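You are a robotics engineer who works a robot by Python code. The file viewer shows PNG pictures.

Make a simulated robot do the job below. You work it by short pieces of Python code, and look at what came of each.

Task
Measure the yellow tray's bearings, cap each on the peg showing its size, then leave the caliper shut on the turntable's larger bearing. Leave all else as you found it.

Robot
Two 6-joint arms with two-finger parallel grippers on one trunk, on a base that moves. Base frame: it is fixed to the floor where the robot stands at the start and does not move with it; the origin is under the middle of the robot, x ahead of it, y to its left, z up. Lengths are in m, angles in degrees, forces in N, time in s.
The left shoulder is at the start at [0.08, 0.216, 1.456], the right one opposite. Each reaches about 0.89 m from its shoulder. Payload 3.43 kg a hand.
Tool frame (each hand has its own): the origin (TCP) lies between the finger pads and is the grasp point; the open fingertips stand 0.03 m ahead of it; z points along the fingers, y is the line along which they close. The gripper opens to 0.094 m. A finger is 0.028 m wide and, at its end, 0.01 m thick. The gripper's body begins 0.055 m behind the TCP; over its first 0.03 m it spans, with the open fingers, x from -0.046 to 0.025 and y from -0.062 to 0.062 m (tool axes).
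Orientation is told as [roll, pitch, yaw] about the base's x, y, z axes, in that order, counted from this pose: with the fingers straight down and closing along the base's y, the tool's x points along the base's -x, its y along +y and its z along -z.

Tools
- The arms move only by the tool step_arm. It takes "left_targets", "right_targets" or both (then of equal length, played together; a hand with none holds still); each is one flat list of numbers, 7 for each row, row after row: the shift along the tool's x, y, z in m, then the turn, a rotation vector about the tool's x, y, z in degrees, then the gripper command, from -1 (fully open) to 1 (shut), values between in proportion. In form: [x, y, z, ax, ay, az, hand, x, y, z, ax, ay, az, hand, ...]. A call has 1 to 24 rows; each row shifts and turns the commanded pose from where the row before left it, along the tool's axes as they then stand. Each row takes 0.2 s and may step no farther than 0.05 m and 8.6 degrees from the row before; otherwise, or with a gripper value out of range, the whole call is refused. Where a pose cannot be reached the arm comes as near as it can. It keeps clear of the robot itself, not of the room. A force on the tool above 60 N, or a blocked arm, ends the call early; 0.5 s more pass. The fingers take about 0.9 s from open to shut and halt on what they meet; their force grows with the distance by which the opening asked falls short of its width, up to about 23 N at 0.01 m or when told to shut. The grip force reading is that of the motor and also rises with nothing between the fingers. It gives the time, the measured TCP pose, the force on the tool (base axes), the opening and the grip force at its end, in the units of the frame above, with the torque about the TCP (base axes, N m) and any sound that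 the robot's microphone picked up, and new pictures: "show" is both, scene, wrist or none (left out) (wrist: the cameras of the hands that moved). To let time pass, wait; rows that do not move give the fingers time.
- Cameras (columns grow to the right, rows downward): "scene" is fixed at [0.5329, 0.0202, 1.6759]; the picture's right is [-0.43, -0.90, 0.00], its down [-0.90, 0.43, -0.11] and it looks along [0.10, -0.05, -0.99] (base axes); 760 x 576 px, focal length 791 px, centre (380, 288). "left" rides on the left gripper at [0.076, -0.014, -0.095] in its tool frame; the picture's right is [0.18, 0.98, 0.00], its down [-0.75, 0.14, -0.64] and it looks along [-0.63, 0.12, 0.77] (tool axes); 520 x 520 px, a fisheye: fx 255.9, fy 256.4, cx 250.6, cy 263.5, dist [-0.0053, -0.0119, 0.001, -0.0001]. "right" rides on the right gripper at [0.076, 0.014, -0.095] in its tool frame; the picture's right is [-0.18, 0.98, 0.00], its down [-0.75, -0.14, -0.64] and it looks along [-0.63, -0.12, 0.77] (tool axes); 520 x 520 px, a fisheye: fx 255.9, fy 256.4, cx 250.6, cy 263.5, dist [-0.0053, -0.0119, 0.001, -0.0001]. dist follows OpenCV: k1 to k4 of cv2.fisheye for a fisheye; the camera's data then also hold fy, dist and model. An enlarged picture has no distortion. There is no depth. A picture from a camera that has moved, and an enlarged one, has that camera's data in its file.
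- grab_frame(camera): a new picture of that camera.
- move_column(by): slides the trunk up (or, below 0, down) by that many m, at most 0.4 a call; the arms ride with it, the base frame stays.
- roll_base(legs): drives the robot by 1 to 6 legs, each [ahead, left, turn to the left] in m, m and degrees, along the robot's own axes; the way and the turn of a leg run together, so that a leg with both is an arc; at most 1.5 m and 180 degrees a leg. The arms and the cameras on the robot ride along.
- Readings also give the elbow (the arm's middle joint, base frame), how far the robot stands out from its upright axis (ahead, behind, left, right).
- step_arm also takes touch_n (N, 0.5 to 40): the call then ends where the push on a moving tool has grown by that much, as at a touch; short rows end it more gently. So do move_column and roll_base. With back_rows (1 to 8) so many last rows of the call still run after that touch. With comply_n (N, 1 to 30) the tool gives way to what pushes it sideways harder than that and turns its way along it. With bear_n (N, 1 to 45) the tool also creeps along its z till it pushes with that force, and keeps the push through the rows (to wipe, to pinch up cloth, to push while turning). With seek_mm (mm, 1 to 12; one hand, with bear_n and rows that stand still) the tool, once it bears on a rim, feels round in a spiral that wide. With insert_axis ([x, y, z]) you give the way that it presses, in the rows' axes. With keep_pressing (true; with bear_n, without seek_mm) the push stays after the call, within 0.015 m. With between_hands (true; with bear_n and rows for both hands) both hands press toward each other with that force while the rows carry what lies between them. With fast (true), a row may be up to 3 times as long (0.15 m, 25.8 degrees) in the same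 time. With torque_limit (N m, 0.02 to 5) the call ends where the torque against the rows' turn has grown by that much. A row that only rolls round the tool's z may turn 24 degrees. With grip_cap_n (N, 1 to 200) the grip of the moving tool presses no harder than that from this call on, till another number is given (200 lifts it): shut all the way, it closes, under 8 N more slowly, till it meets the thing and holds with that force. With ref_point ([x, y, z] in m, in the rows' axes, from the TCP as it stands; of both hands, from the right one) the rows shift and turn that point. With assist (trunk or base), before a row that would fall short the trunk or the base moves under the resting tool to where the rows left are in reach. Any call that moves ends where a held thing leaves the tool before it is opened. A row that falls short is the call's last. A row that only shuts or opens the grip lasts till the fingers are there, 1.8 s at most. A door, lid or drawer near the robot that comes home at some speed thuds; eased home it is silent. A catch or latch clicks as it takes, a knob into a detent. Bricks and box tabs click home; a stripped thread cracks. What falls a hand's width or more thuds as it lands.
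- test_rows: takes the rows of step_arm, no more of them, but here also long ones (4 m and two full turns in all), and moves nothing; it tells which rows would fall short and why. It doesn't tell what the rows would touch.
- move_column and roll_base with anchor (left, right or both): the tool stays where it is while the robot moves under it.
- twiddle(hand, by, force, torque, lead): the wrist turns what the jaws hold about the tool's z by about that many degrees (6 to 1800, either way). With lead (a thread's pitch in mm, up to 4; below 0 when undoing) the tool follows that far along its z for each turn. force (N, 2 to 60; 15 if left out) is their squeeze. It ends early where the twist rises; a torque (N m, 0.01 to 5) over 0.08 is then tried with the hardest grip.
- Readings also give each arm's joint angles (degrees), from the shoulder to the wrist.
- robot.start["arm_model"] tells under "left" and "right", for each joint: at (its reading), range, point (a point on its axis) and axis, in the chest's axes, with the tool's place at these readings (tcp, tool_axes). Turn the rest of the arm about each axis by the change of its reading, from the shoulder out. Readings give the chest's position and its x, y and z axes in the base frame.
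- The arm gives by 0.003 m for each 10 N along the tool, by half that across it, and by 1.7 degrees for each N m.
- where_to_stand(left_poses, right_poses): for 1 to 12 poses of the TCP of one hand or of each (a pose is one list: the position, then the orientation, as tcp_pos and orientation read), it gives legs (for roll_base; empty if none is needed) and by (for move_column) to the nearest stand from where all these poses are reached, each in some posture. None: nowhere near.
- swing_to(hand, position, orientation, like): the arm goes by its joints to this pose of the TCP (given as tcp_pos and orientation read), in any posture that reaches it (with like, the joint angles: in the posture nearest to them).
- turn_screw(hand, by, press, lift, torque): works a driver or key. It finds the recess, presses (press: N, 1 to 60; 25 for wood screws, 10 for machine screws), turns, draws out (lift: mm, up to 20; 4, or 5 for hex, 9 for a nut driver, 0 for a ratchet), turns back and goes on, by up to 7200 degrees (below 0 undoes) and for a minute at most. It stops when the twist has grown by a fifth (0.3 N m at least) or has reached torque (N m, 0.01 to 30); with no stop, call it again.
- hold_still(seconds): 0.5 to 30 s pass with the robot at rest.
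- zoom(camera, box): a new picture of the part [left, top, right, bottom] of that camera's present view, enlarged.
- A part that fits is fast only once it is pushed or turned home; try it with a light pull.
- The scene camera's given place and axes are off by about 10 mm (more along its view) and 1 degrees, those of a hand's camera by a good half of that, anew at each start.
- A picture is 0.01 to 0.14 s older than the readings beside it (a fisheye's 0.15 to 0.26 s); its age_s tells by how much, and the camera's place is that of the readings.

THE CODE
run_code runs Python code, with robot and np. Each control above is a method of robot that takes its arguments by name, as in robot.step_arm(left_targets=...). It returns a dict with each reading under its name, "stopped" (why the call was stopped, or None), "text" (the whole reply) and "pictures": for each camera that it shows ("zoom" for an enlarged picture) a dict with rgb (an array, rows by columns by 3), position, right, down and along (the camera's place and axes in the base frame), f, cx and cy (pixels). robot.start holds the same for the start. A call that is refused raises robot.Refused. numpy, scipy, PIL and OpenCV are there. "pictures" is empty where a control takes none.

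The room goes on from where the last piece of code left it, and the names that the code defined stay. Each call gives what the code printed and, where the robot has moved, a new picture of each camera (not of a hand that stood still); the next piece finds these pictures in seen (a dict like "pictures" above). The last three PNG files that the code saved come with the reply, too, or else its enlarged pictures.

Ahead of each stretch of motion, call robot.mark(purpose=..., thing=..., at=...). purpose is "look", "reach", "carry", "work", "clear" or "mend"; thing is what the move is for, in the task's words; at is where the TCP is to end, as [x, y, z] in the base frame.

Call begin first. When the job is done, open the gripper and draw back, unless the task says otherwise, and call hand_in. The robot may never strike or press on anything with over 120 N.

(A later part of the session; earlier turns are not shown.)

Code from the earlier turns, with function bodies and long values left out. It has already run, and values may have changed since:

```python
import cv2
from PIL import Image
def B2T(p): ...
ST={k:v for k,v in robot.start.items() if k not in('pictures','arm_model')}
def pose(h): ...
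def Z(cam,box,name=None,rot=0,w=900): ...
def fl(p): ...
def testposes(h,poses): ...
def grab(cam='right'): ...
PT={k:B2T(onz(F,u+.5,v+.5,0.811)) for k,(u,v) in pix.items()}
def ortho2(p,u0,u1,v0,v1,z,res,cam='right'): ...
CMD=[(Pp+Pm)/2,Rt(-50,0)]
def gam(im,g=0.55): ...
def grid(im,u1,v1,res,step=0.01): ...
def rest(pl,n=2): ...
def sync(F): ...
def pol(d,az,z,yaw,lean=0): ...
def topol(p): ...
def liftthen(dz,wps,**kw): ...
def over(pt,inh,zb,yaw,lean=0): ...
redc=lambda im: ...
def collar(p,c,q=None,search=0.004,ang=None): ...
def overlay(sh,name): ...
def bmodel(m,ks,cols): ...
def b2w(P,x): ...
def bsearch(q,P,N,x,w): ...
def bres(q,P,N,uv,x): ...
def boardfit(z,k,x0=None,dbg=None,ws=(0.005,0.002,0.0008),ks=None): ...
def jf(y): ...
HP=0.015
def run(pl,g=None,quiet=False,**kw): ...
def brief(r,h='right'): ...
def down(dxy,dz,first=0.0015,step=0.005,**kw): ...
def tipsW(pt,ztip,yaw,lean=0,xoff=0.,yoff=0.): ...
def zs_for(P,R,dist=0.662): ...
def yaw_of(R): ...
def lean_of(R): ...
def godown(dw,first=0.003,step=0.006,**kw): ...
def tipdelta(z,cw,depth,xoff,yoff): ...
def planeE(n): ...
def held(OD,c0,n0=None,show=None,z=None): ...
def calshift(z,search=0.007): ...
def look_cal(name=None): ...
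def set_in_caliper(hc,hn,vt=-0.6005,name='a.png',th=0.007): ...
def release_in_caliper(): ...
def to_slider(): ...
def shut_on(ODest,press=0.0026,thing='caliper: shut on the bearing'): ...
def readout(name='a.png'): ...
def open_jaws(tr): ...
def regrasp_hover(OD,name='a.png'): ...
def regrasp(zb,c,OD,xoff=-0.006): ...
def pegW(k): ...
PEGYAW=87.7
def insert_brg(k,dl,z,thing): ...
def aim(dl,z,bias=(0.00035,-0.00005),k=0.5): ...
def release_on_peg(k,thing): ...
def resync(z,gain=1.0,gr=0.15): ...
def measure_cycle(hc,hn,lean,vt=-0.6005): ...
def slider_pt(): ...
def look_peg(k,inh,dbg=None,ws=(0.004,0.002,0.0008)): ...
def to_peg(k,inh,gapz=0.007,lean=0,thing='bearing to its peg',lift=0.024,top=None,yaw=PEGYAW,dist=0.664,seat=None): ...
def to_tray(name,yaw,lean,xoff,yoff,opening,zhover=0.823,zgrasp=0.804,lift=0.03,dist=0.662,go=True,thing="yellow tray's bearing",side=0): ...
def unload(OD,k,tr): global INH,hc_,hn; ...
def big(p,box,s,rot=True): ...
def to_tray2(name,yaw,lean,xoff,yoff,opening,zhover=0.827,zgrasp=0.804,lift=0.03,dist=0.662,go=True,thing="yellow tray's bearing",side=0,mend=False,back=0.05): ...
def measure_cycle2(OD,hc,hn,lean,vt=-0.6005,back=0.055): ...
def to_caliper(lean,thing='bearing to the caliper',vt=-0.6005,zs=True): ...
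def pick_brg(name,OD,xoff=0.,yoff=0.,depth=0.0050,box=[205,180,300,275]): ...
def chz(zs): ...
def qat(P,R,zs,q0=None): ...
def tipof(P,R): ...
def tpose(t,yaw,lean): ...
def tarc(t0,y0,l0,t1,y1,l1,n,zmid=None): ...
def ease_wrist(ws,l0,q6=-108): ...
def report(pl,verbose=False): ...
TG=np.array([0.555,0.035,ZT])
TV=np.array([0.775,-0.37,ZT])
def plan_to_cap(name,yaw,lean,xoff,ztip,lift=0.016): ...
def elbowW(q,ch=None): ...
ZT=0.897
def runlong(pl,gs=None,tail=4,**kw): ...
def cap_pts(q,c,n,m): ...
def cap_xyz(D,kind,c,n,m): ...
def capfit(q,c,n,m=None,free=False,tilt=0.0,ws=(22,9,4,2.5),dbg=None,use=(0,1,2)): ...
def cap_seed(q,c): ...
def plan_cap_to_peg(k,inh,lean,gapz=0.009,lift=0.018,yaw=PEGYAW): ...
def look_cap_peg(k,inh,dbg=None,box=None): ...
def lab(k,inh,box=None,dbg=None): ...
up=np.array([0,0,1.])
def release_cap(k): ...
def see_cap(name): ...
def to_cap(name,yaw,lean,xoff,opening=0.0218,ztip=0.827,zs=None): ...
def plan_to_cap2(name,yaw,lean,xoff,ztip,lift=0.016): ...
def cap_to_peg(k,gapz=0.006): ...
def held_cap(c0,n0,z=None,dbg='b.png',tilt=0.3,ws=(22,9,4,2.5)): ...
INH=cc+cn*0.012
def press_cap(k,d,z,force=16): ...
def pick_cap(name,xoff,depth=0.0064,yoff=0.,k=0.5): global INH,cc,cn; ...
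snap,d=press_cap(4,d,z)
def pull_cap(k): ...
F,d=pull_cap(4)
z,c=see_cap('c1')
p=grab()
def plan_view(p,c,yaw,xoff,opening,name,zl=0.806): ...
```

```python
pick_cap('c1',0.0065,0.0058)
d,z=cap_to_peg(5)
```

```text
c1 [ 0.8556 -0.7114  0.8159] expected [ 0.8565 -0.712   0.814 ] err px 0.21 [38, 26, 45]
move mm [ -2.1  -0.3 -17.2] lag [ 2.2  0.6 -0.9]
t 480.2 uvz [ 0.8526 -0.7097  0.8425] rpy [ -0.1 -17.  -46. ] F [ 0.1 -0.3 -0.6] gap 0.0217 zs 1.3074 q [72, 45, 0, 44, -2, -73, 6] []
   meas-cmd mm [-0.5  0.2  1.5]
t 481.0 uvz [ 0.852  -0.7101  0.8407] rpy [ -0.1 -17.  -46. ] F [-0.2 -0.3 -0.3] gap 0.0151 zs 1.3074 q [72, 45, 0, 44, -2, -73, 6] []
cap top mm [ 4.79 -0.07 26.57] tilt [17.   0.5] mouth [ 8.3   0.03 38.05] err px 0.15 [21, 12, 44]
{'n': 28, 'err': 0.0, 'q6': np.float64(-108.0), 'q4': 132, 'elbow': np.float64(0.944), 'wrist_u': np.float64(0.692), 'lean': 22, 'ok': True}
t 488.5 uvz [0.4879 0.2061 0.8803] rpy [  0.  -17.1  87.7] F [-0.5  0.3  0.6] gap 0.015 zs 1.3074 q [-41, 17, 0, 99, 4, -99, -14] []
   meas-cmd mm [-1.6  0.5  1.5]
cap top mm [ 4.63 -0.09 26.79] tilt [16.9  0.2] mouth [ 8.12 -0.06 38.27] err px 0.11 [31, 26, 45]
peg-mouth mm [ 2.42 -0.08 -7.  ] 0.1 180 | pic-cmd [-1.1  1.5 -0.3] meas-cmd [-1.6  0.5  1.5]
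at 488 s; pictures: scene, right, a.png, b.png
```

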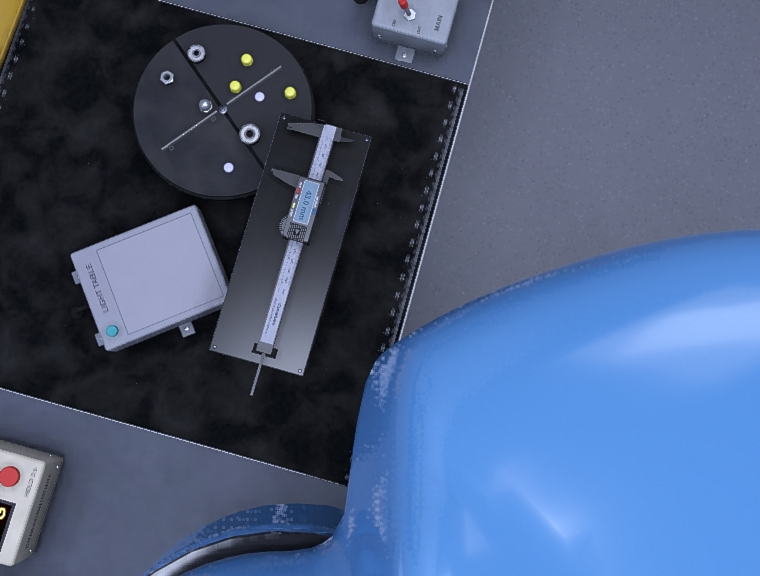

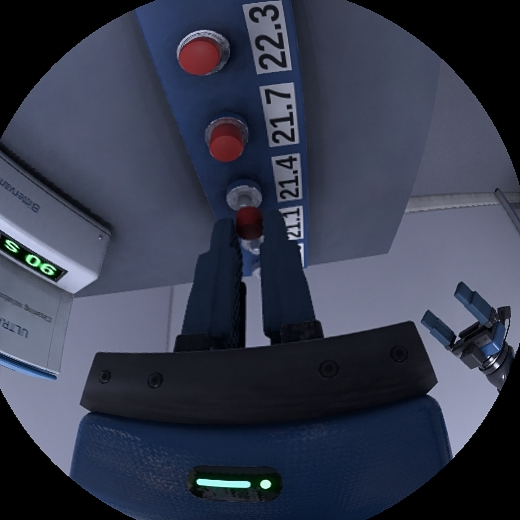

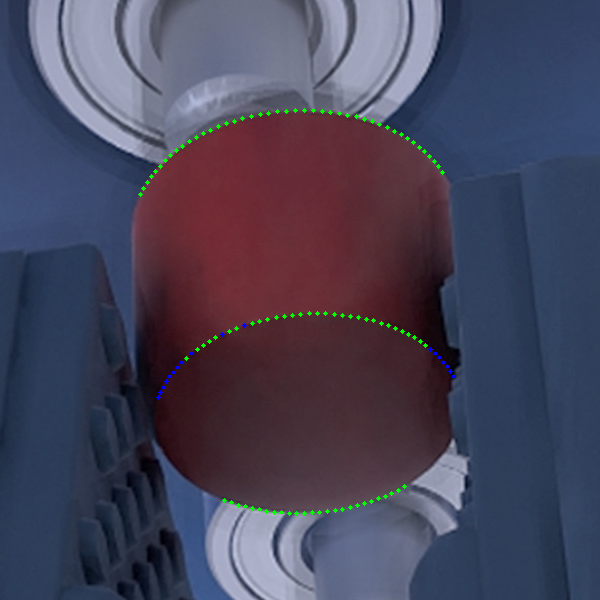

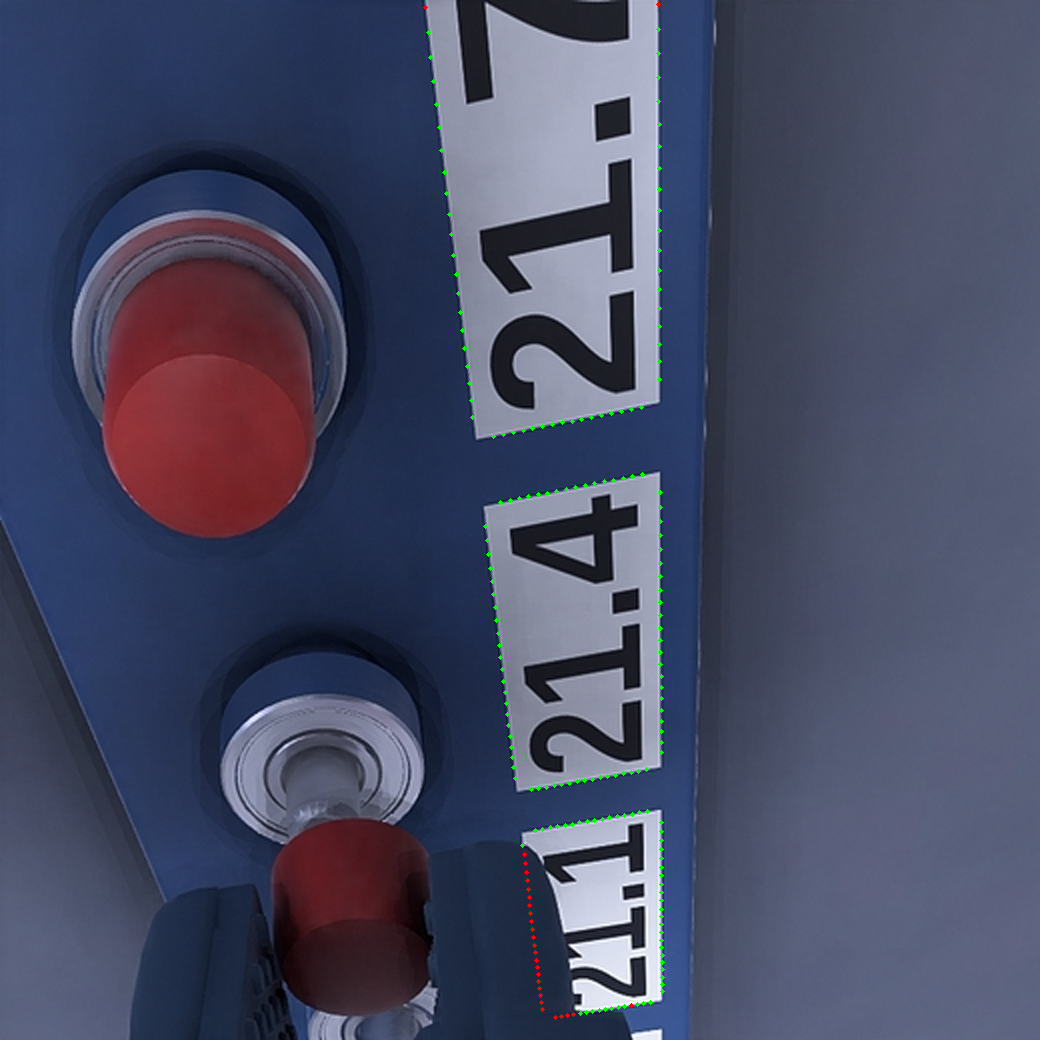

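```python
INH=INH+np.array([-0.0001,-0.00005,0.0001])
snap,d=press_cap(5,d,z)
if snap: F,d=pull_cap(5)
```

```text
line up mm [ 2.   0.6 -3.8]
peg-mouth mm [-0.04 -0.08 -2.28] 0.08 177 | pic-cmd [-1.4  0.7  0. ] meas-cmd [-1.2 -0.9  0.1]
press mm [ -0.3   0.3 -17.5]
t 491.1 uvz [0.49   0.2058 0.865 ] rpy [ -0.1 -17.4  87.7] F [-2.6 -4.8 15.6] gap 0.015 zs 1.3066 q [-40, 17, 0, 97, 4, -96, -14] ['heard: snap']
   meas-cmd mm [-1.2 -0.7  7.4]
peg-mouth mm [-0.12 -0.36  7.2 ] 0.08 168 | pic-cmd [ 0.3 -1.2  7.4] meas-cmd [-1.2 -0.7  7.4]
snap True
t 492.0 uvz [0.4899 0.2062 0.8651] rpy [ -0.1 -17.   87.6] F [-0.  -2.3 -3.5] gap 0.015 zs 1.3052 q [-40, 17, 0, 97, 4, -97, -14] []
   meas-cmd mm [-1.2 -0.3 -1. ]
peg-mouth mm [-0.07 -0.33  7.12] 0.08 166 | pic-cmd [-0.8 -0.  -2. ] meas-cmd [-1.2 -0.3 -1. ]
at 492 s; pictures: scene, right, a.png
```

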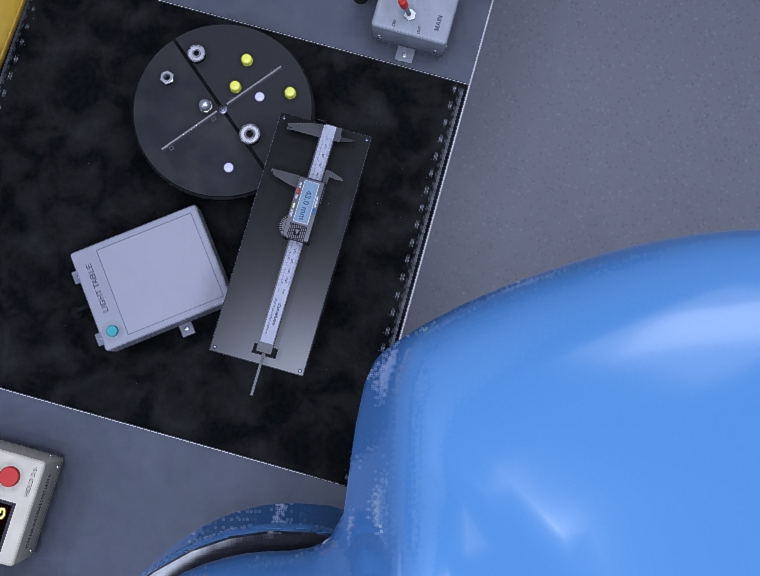

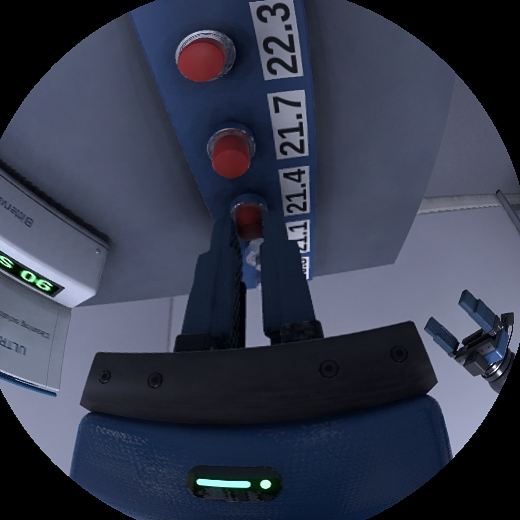

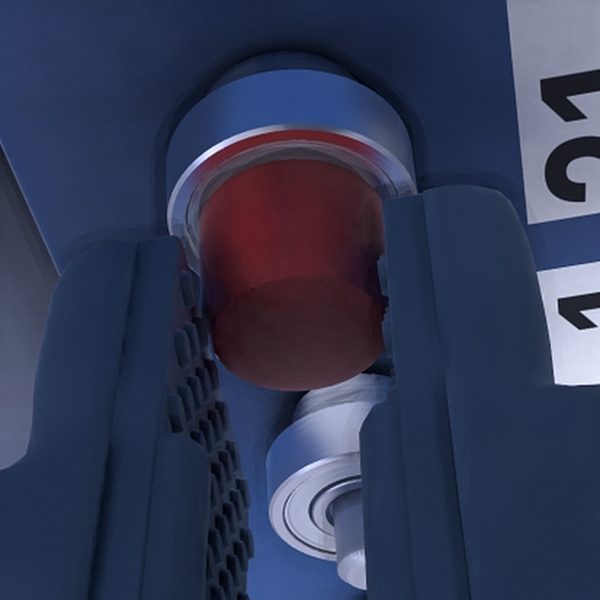

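```python
PT['c2']=np.array([0.899,-0.7135,0.814]); PT['c3']=np.array([0.9335,-0.696,0.814])
for n,yw in (('c2',-42),('c3',-36)):
    print(n,[(l,round(zs_for(*over(PT[n],[0.008,0,0.03],0.8075,yw,l),0.665),3)) for l in (22,24,26,28,30,32,34)])
def plan_to_cap(name,yaw,lean,xoff,ztip,lift=0.016):
    t0=tipof(*CMD); y0=yaw_of(CMD[1]); l0=lean_of(CMD[1]); Pe,Re=over(PT[name],[xoff,0,0.03],ztip,yaw,lean); t1=tipof(Pe,Re)
    ta=t0+[0,0,lift]; ws=[]; ya,la=y0,l0
    if t0[1]>0.1:
        ya=min(y0,62); la=min(22,l0+(lean-l0)*0.25); ws+=[[ta+(TG-ta)*[0.5,0.5,0.7],0.5*(y0+ya),0.5*(l0+la)],[TG.copy(),ya,la]]; ta=TG
    else: ta=ta+[0,0,0.02]
    yv=yaw+(ya-yaw)*0.25; lv=min(24,lean+(la-lean)*0.2)
    d,az=topol(t1); tb_=B2T(pol(d-0.02,az+1,max(t1[2]+0.02,0.85),0)[0]); tv=TV.copy(); tv[2]=max(ZT,ZT+0.3*(tb_[2]-ZT))
    ws+=tarc(ta,ya,la,tv,yv,lv,6,zmid=None if t0[1]>0.1 else ZT-0.008)+tarc(tv,yv,lv,tb_,yaw,lean,3)
    for w in ws[-3:-1]:
        if w[0][0]<0.82: w[0][2]=max(w[0][2],0.88)
    pl=liftthen(lift,ease_wrist(ws,l0),blend=0.015,ws=8.3)
    Pb=pl[-1][0]
    return pl+[(Pb+(Pe-Pb)*0.7,Re),(Pe,Re)]
def plan_cap_to_peg(k,inh,lean,gapz=0.009,lift=0.018,yaw=PEGYAW):
    pt=pegW(k); Pe,Re=over(pt,inh,pt[2]+HP+gapz,yaw,lean); t1=tipof(Pe,Re)
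    t0=tipof(*CMD); y0=yaw_of(CMD[1]); l0=lean_of(CMD[1]); ta=t0+[0,0,lift]
    d,az=topol(ta); tb_=B2T(pol(d-0.025,az+1.5,max(ta[2]+0.03,0.855),0)[0]); tv=TV.copy(); tv[2]=max(ZT,ZT+0.3*(tb_[2]-ZT))
    yv=y0+(yaw-y0)*0.25; lv=min(24,l0+(lean-l0)*0.2)
    ws=[[tb_,y0+(yv-y0)*0.1,l0]]+tarc(tb_,y0+(yv-y0)*0.1,l0,tv,yv,lv,3)
    for w in ws[1:]:
        if w[0][0]<0.82: w[0][2]=max(w[0][2],0.88)
    tn=t1+[0.005,-0.007,0.019]
    yg=min(yaw,64); lg=min(22,lean+(l0-lean)*0.2)
    ws+=tarc(tv,yv,lv,TG,yg,lg,6)+[[0.5*(TG+tn)+[0,0,0.006],0.5*(yg+yaw),0.5*(lg+lean)],[tn,yaw,lean]]
    pl=liftthen(lift,ease_wrist(ws,l0),blend=0.015,ws=8.3)
    Pb=pl[-1][0]
    return pl+[(Pb+(Pe-Pb)*[0.85,0.85,0.65],Re),(Pe,Re)]
pl=plan_to_cap('c2',-42,26.5,0.008,0.828); report(pl,True)
print(testposes('right',pl[-23:]+[over(PT['c2'],[0.008,0,0.03],0.806,-42,26.5)]))
```

```text
c2 [(22, np.float64(1.273)), (24, np.float64(1.288)), (26, np.float64(1.302)), (28, np.float64(1.314)), (30, np.float64(1.324)), (32, np.float64(1.334)), (34, np.float64(1.342))]
c3 [(22, np.float64(1.225)), (24, np.float64(1.245)), (26, np.float64(1.262)), (28, np.float64(1.277)), (30, np.float64(1.29)), (32, np.float64(1.302)), (34, np.float64(1.311))]
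[0.491 0.215 0.844] 88 17 [-40  17   0  98   5 -98 -14] elbow [ 0.4  -0.14  0.97]
[0.491 0.215 0.853] 88 17 [ -40   17    0   99    5 -100  -14] elbow [ 0.4  -0.14  0.97]
[0.5   0.191 0.862] 84 18 [ -39   14    0  105    4 -102  -12] elbow [ 0.39 -0.16  0.96]
[0.514 0.151 0.875] 79 19 [ -36   10    0  114    4 -105  -10] elbow [ 0.39 -0.19  0.95]
[0.528 0.111 0.886] 73 20 [ -32    5    0  122    3 -106   -8] elbow [ 0.38 -0.22  0.95]
[0.543 0.069 0.892] 67 21 [ -28    0    0  128    3 -107   -6] elbow [ 0.37 -0.24  0.94]
[0.563 0.031 0.897] 61 22 [ -22   -4    0  133    3 -107   -5] elbow [ 0.36 -0.26  0.94]
[0.602 0.007 0.897] 53 23 [ -15   -3    0  132    2 -107   -4] elbow [ 0.36 -0.26  0.94]
[ 0.638 -0.021  0.897] 45 23 [  -9   -2    0  131    2 -106   -4] elbow [ 0.37 -0.26  0.94]
[ 0.672 -0.053  0.897] 37 23 [  -2   -1    0  130    1 -106   -3] elbow [ 0.38 -0.26  0.94]
[ 0.7   -0.089  0.897] 30 23 [   4   -1    0  130    1 -106   -2] elbow [ 0.38 -0.26  0.94]
[ 0.725 -0.127  0.897] 23 24 [  10    0    0  129    0 -105   -1] elbow [ 0.39 -0.26  0.94]
[ 0.744 -0.169  0.897] 15 24 [  17    1    0  128    0 -105    0] elbow [ 0.39 -0.27  0.94]
[ 0.76  -0.212  0.897] 8 24 [  23    1    0  127    0 -104    1] elbow [ 0.4  -0.27  0.94]
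[ 0.769 -0.257  0.897] 1 24 [  29    2    0  126   -1 -104    2] elbow [ 0.4  -0.27  0.94]
[ 0.775 -0.302  0.897] -6 24 [  35    3    0  125   -1 -104    2] elbow [ 0.41 -0.28  0.95]
[ 0.775 -0.348  0.897] -13 25 [  41    3    0  124   -2 -103    3] elbow [ 0.41 -0.29  0.95]
[ 0.788 -0.39   0.894] -18 25 [  45    6    0  120   -2 -101    4] elbow [ 0.42 -0.29  0.95]
[ 0.813 -0.427  0.888] -21 25 [ 49  10   0 113  -2 -99   4] elbow [ 0.45 -0.31  0.96]
[ 0.837 -0.464  0.881] -25 25 [ 52  15   0 106  -2 -95   4] elbow [ 0.47 -0.32  0.96]
[ 0.853 -0.506  0.876] -28 26 [ 56  19   0  99  -2 -92   4] elbow [ 0.49 -0.34  0.97]
[ 0.869 -0.547  0.87 ] -31 26 [ 59  23   0  91  -2 -88   4] elbow [ 0.51 -0.36  0.99]
[ 0.881 -0.59   0.864] -35 26 [ 62  28   0  82  -2 -84   5] elbow [ 0.53 -0.38  1.  ]
[ 0.887 -0.634  0.859] -38 26 [ 65  32   0  74  -2 -80   5] elbow [ 0.54 -0.4   1.02]
[ 0.893 -0.679  0.854] -41 26 [ 68  38   0  63  -2 -74   5] elbow [ 0.56 -0.42  1.04]
[ 0.896 -0.696  0.852] -42 27 [ 69  40   0  58  -2 -72   5] elbow [ 0.56 -0.43  1.05]
[ 0.902 -0.712  0.838] -42 27 [ 70  44   0  49  -2 -66   5] elbow [ 0.57 -0.45  1.07]
[ 0.904 -0.718  0.832] -42 27 [ 70  46   0  44  -2 -64   4] elbow [ 0.58 -0.45  1.08]
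{'n': 28, 'err': 0.0, 'q6': np.float64(-107.1), 'q4': 133, 'elbow': np.float64(0.941), 'wrist_u': np.float64(0.679), 'lean': 27, 'ok': True}
every row is in reach
at 492 s; pictures: scene
```

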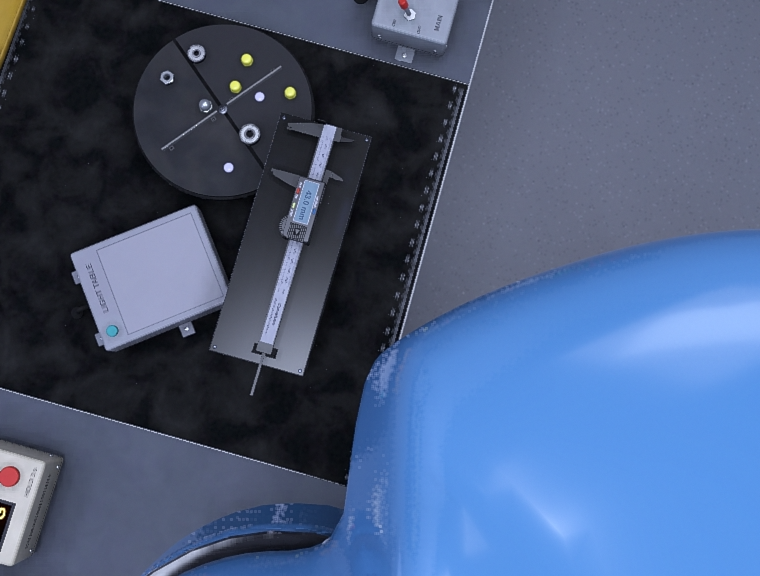

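```python
release_cap(5)
to_cap('c2',-42,26.5,0.008,ztip=0.828)
z,c=see_cap('c2')
p=grab(); plan_view(p,B2T(c),-42,0.008,0.022,'b.png')
```

```text
t 493.2 uvz [0.4906 0.2064 0.8656] rpy [ -0.1 -16.9  87.6] F [-0.1  0.6 -0.1] gap 0.0215 zs 1.3054 q [-40, 17, 0, 97, 4, -97, -14] []
{'n': 28, 'err': 0.0, 'q6': np.float64(-107.0), 'q4': 133, 'elbow': np.float64(0.942), 'wrist_u': np.float64(0.679), 'lean': 27, 'ok': True}
t 499.9 uvz [ 0.8951 -0.709   0.8581] rpy [ -0.2 -26.5 -41.8] F [ 0.4  0.6 -0.1] gap 0.0215 zs 1.3067 q [70, 45, 0, 45, -2, -64, 4] []
   meas-cmd mm [ 0.8  0.3 -0.3]
c2 [ 0.8994 -0.7142  0.815 ] expected [ 0.899  -0.7135  0.814 ] err px 0.31 [37, 14, 45]
at 500 s; pictures: scene, right, a.png, b.png
```

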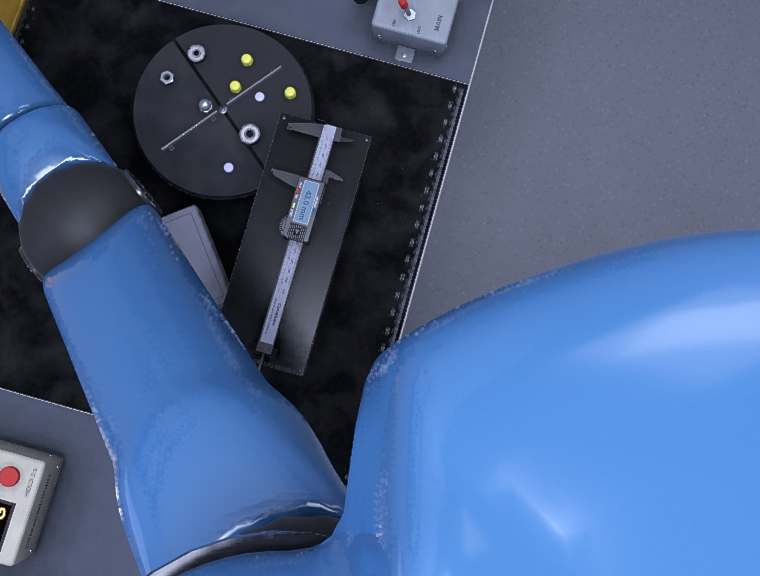

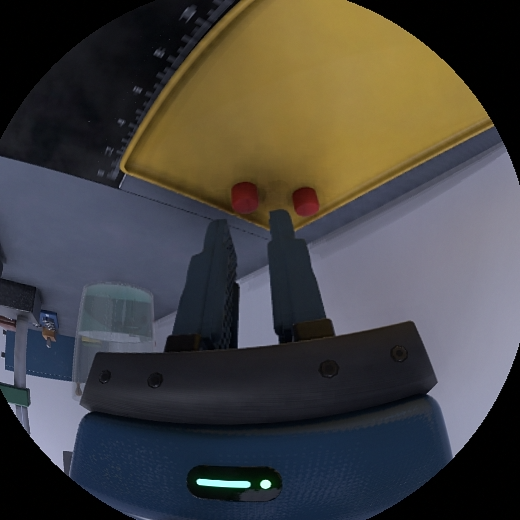

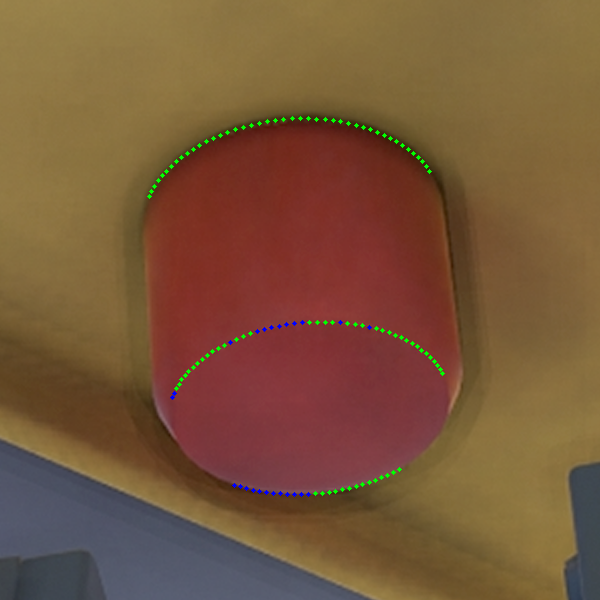

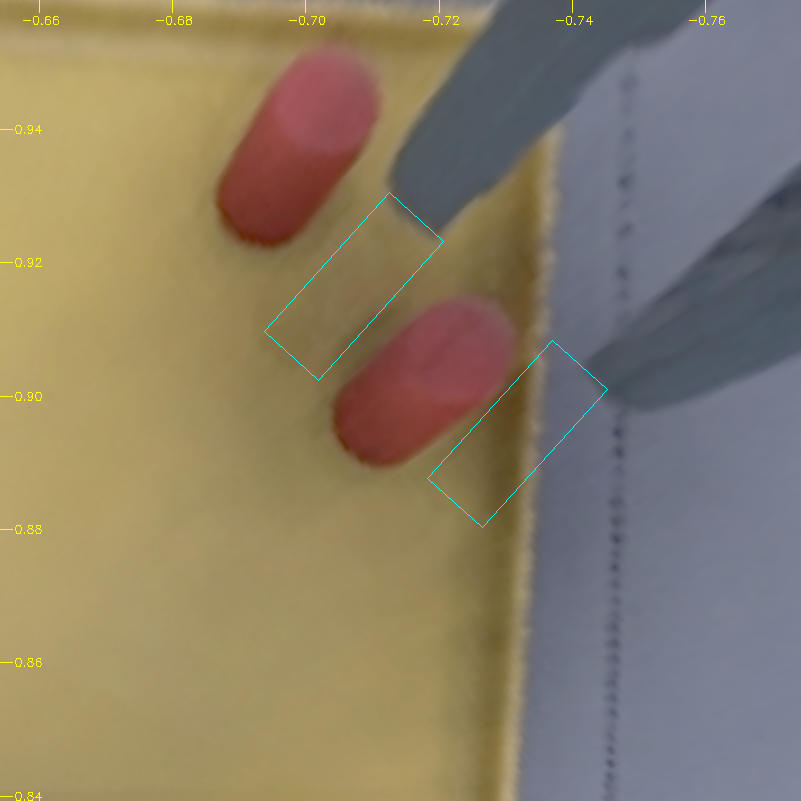

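```python
pick_cap('c2',0.008,0.0060)
d,z=cap_to_peg(6)
```

```text
c2 [ 0.8994 -0.7143  0.8149] expected [ 0.899  -0.7135  0.814 ] err px 0.28 [33, 14, 45]
move mm [ -0.3  -0.9 -18.6] lag [ 0.9  0.6 -0.4]
t 501.7 uvz [ 0.8962 -0.7086  0.8386] rpy [ -0.2 -26.5 -41.8] F [-0.4  0.8 -0.6] gap 0.0215 zs 1.3067 q [70, 46, 0, 40, -2, -60, 5] []
   meas-cmd mm [ 1.8  1.5 -1. ]
t 502.2 uvz [ 0.8952 -0.7095  0.8399] rpy [ -0.3 -26.5 -41.8] F [-0.2 -0.1 -1.2] gap 0.0151 zs 1.3067 q [70, 46, 0, 40, -2, -60, 5] []
cap top mm [ 4.74 -0.1  24.91] tilt [26.2  0.6] mouth [10.04  0.02 35.68] err px 0.13 [24, 22, 45]
{'n': 29, 'err': 0.0, 'q6': np.float64(-101.8), 'q4': 134, 'elbow': np.float64(0.943), 'wrist_u': np.float64(0.671), 'lean': 27, 'ok': True}
t 509.9 uvz [0.4899 0.2479 0.8788] rpy [  0.2 -26.5  87.7] F [-0.1  0.9  0.3] gap 0.0151 zs 1.3059 q [-41, 18, 0, 95, 7, -88, -14] []
   meas-cmd mm [-1.2  0.8  2.4]
cap top mm [ 4.54 -0.14 25.17] tilt [26.3  0.6] mouth [ 9.86 -0.03 35.92] err px 0.09 [34, 26, 45]
peg-mouth mm [ 1.78  1.34 -9.17] 0.1 187 | pic-cmd [-0.7 -2.   1.8] meas-cmd [-1.2  0.8  2.4]
at 510 s; pictures: scene, right, a.png, b.png
```

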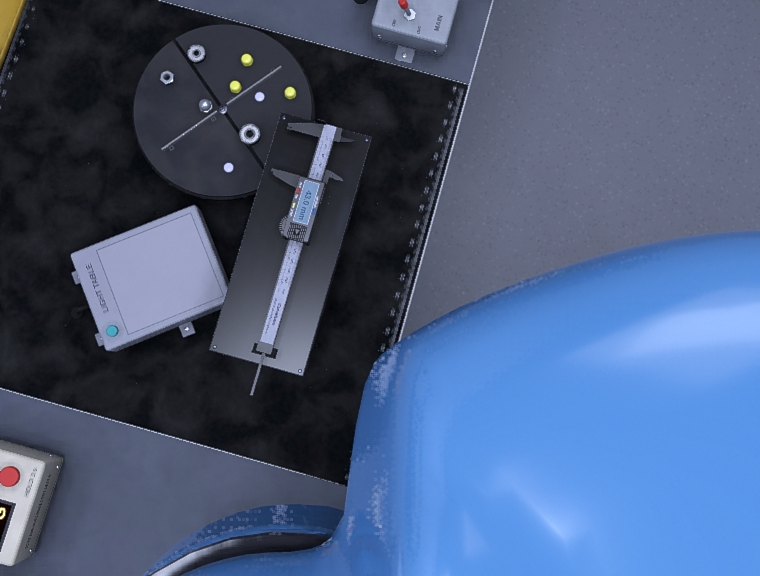

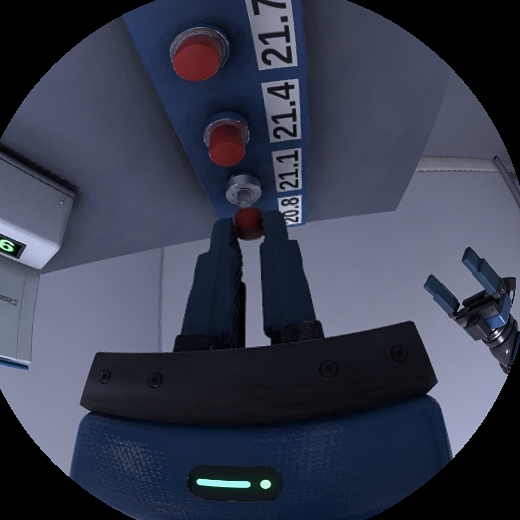

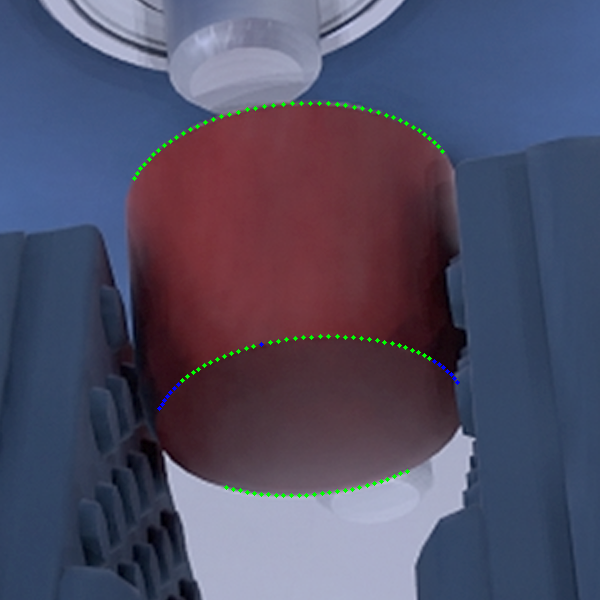

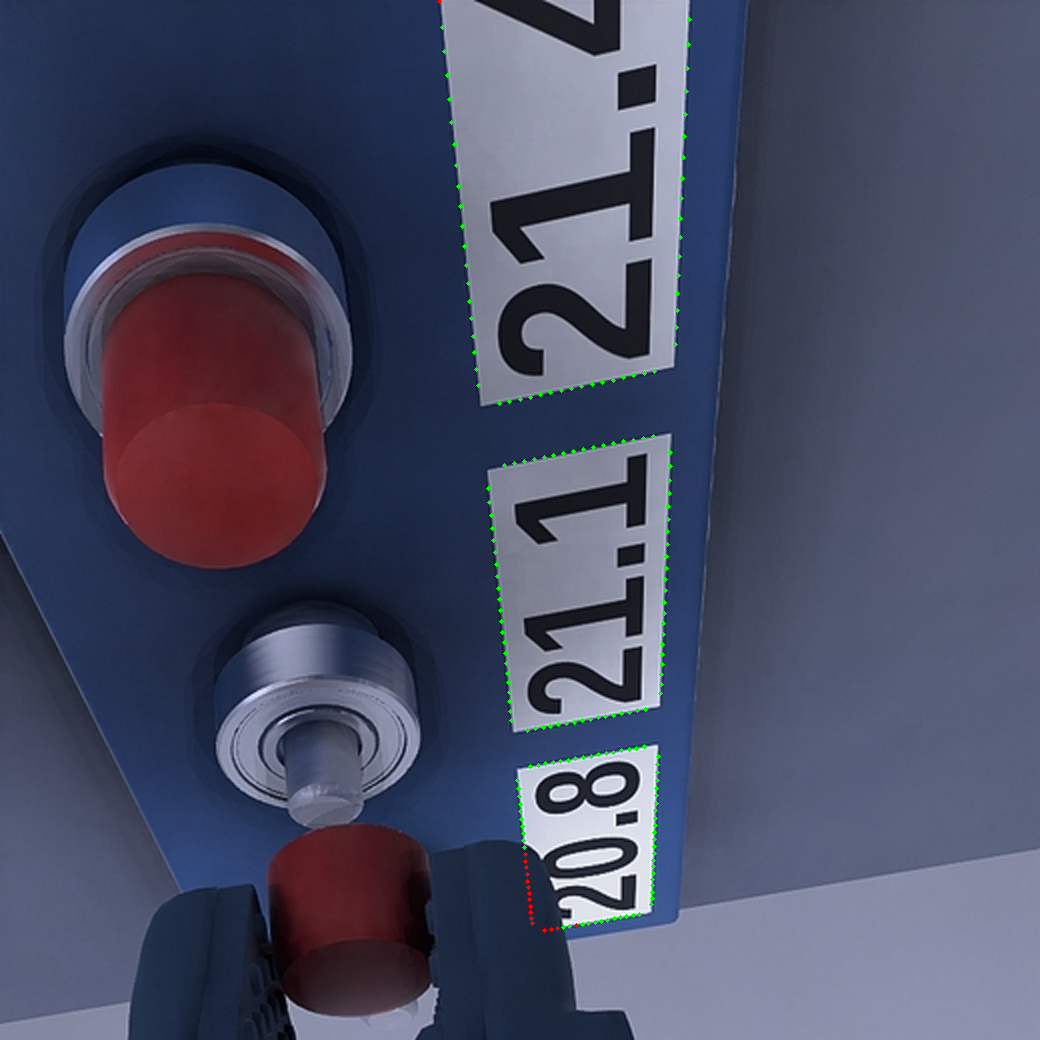

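```python
INH=INH+np.array([-0.0001,-0.00003,0.0001])
d,z=lab(6,INH)
snap,d=press_cap(6,d,z)
if snap: F,d=pull_cap(6)
```

```text
peg-mouth mm [ 1.75  1.2  -9.13] 0.11 186 | pic-cmd [-0.7 -2.   1.8] meas-cmd [-1.2  0.8  2.4]
line up mm [ 1.5  1.4 -5.3]
peg-mouth mm [ 1.2  -0.12 -2.49] 0.09 180 | pic-cmd [-1.9 -2.5  1.5] meas-cmd [-1.2 -1.4  1.9]
press mm [  0.8  -0.1 -17.7]
t 512.5 uvz [0.4923 0.2473 0.8632] rpy [ -0.4 -26.8  87.9] F [ 2.2 -0.5 13.6] gap 0.0151 zs 1.306 q [-41, 18, 0, 93, 7, -84, -14] ['heard: snap']
   meas-cmd mm [-1.1 -1.1  9.7]
peg-mouth mm [-0.14 -0.46  7.14] 0.09 175 | pic-cmd [-0.3 -0.6  8.1] meas-cmd [-1.1 -1.1  9.7]
snap True
t 513.3 uvz [0.4923 0.2475 0.8633] rpy [ -0.2 -26.1  87.9] F [ 2.3 -0.2  0.8] gap 0.0151 zs 1.306 q [-41, 18, 0, 93, 6, -85, -14] []
   meas-cmd mm [-1.1 -0.8  2.1]
peg-mouth mm [-0.07 -0.42  7.17] 0.08 175 | pic-cmd [-0.8 -0.   1.6] meas-cmd [-1.1 -0.8  2.1]
at 513 s; pictures: scene, right, a.png
```

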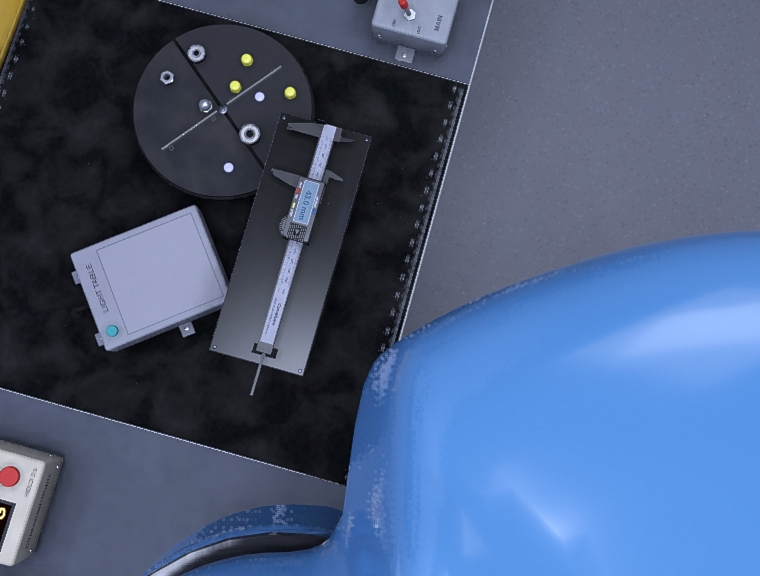

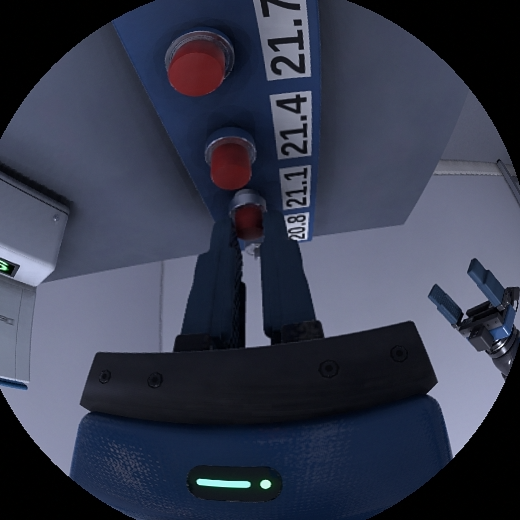

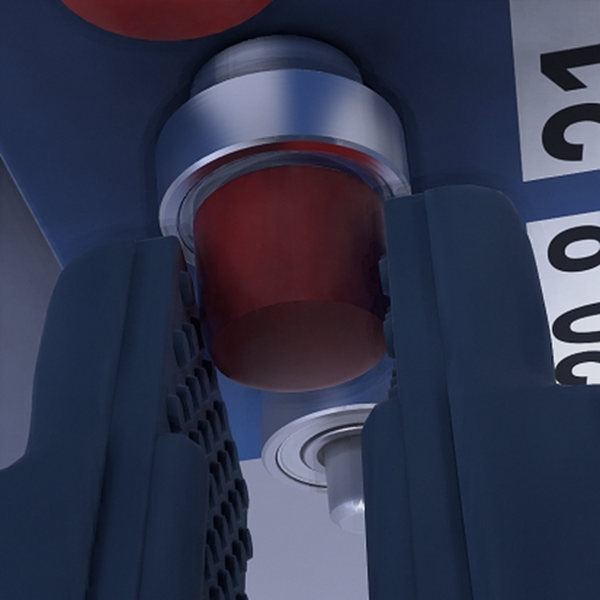

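```python
r=run(rest([(CMD[0]+up*0.003,CMD[1])],2)); d,z=lab(6,INH)
assert d[2]>0.0068 and r['right_wrist_force'][2]<-2
release_cap(6)
to_cap('c3',-36,32.5,0.0085,ztip=0.828)
z,c=see_cap('c3')
p=grab(); plan_view(p,B2T(c),-36,0.0085,0.022,'b.png')
```

```text
t 514.0 uvz [0.4922 0.2476 0.8634] rpy [ -0.2 -26.   87.9] F [ 2.8  0.9 -3.5] gap 0.0151 zs 1.306 q [-41, 18, 0, 93, 6, -85, -14] []
   meas-cmd mm [-1.1 -0.7 -0.8]
peg-mouth mm [-0.1  -0.34  7.07] 0.08 171 | pic-cmd [-1.1 -0.2 -0.7] meas-cmd [-1.1 -0.7 -0.8]
t 515.6 uvz [0.4924 0.2479 0.8632] rpy [  0.  -26.1  87.9] F [ 0.3 -1.1 -0.4] gap 0.0222 zs 1.3061 q [-41, 18, 0, 92, 7, -85, -14] []
{'n': 28, 'err': 0.0, 'q6': np.float64(-99.7), 'q4': 135, 'elbow': np.float64(0.942), 'wrist_u': np.float64(0.657), 'lean': 32, 'ok': True}
t 522.3 uvz [ 0.9271 -0.6897  0.8604] rpy [  0.5 -32.3 -36.1] F [-0.4 -0.1  0. ] gap 0.0222 zs 1.3052 q [68, 44, 0, 45, 0, -57, 0] []
   meas-cmd mm [0.8 1.  2.5]
c3 [ 0.9329 -0.6971  0.8159] expected [ 0.9335 -0.696   0.814 ] err px 0.28 [34, 26, 45]
at 523 s; pictures: scene, right, a.png, b.png
```

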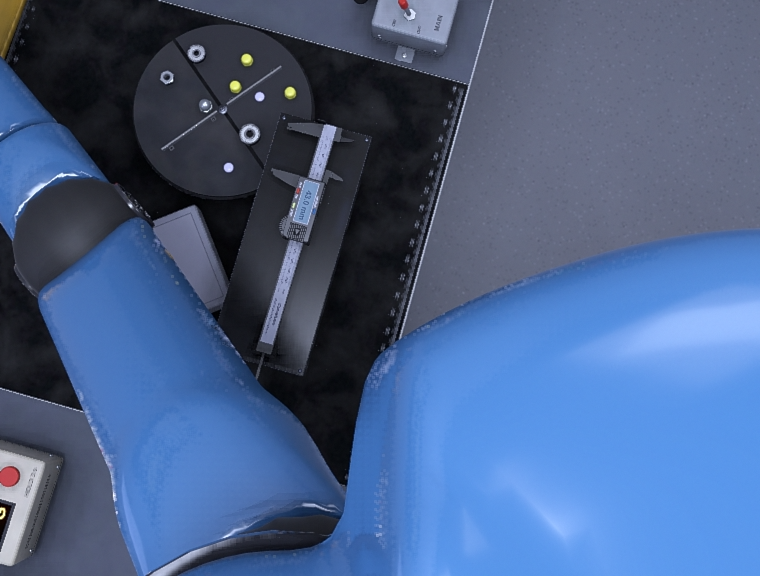

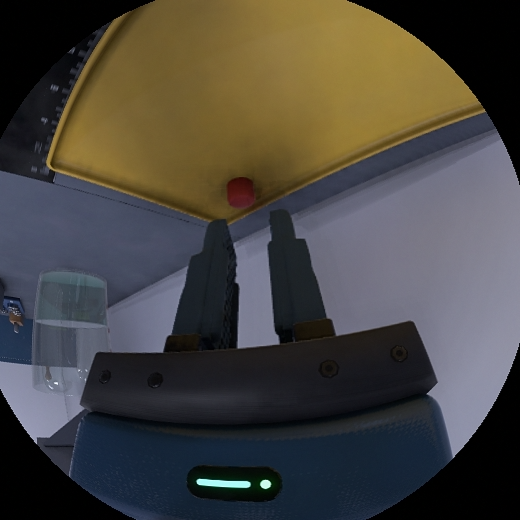

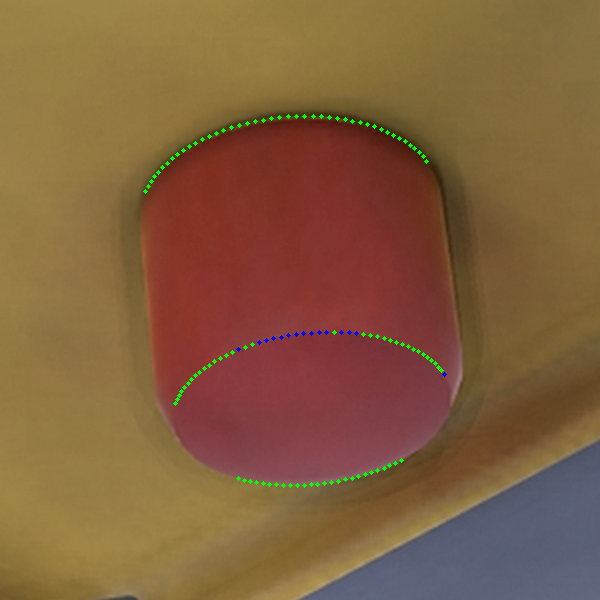

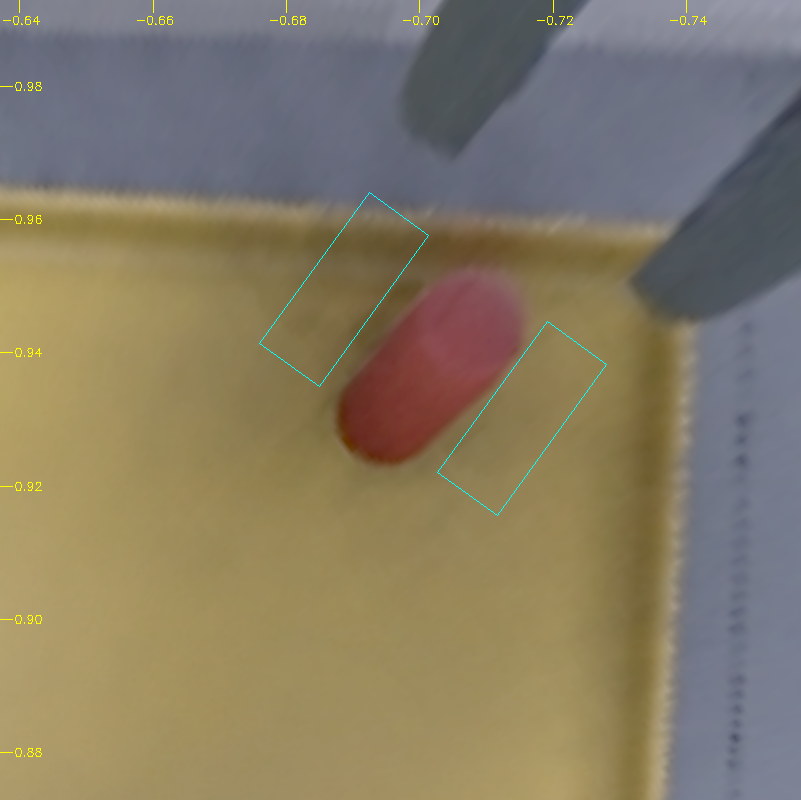

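```python
pick_cap('c3',0.0085,0.0060)
d,z=cap_to_peg(7)
```

```text
c3 [ 0.9329 -0.6971  0.8159] expected [ 0.9335 -0.696   0.814 ] err px 0.24 [34, 26, 45]
move mm [ -1.6  -1.8 -18.9] lag [1.  0.9 2. ]
t 524.1 uvz [ 0.9238 -0.6927  0.84  ] rpy [  0.4 -32.3 -36.1] F [-0.3  0.2  0.2] gap 0.0222 zs 1.3052 q [68, 45, 0, 40, 0, -53, 0] []
   meas-cmd mm [-1.2 -0.4  0.4]
t 525.0 uvz [ 0.9258 -0.6933  0.8397] rpy [  0.4 -32.3 -36.1] F [ 0.2  0.2 -0.5] gap 0.0152 zs 1.3052 q [68, 45, 0, 40, 0, -53, 0] []
cap top mm [ 5.74  0.03 25.47] tilt [32.4 -0.4] mouth [12.17 -0.05 35.61] err px 0.15 [33, 26, 45]
{'n': 30, 'err': 0.0, 'q6': np.float64(-93.5), 'q4': 136, 'elbow': np.float64(0.941), 'wrist_u': np.float64(0.649), 'lean': 32, 'ok': True}
t 532.9 uvz [0.4922 0.2901 0.8767] rpy [ -0.  -32.6  87.8] F [-0.2 -0.4  0.5] gap 0.0152 zs 1.3069 q [-42, 21, 0, 88, 8, -78, -14] []
   meas-cmd mm [-0.6  0.1  0.1]
cap top mm [ 5.3  -0.06 26.16] tilt [32.5 -0.5] mouth [11.74 -0.14 36.29] err px 0.15 [32, 26, 45]
peg-mouth mm [ 1.77  0.03 -6.77] 0.07 126 | pic-cmd [-1.   0.6  0.1] meas-cmd [-0.6  0.1  0.1]
at 533 s; pictures: scene, right, a.png, b.png
```

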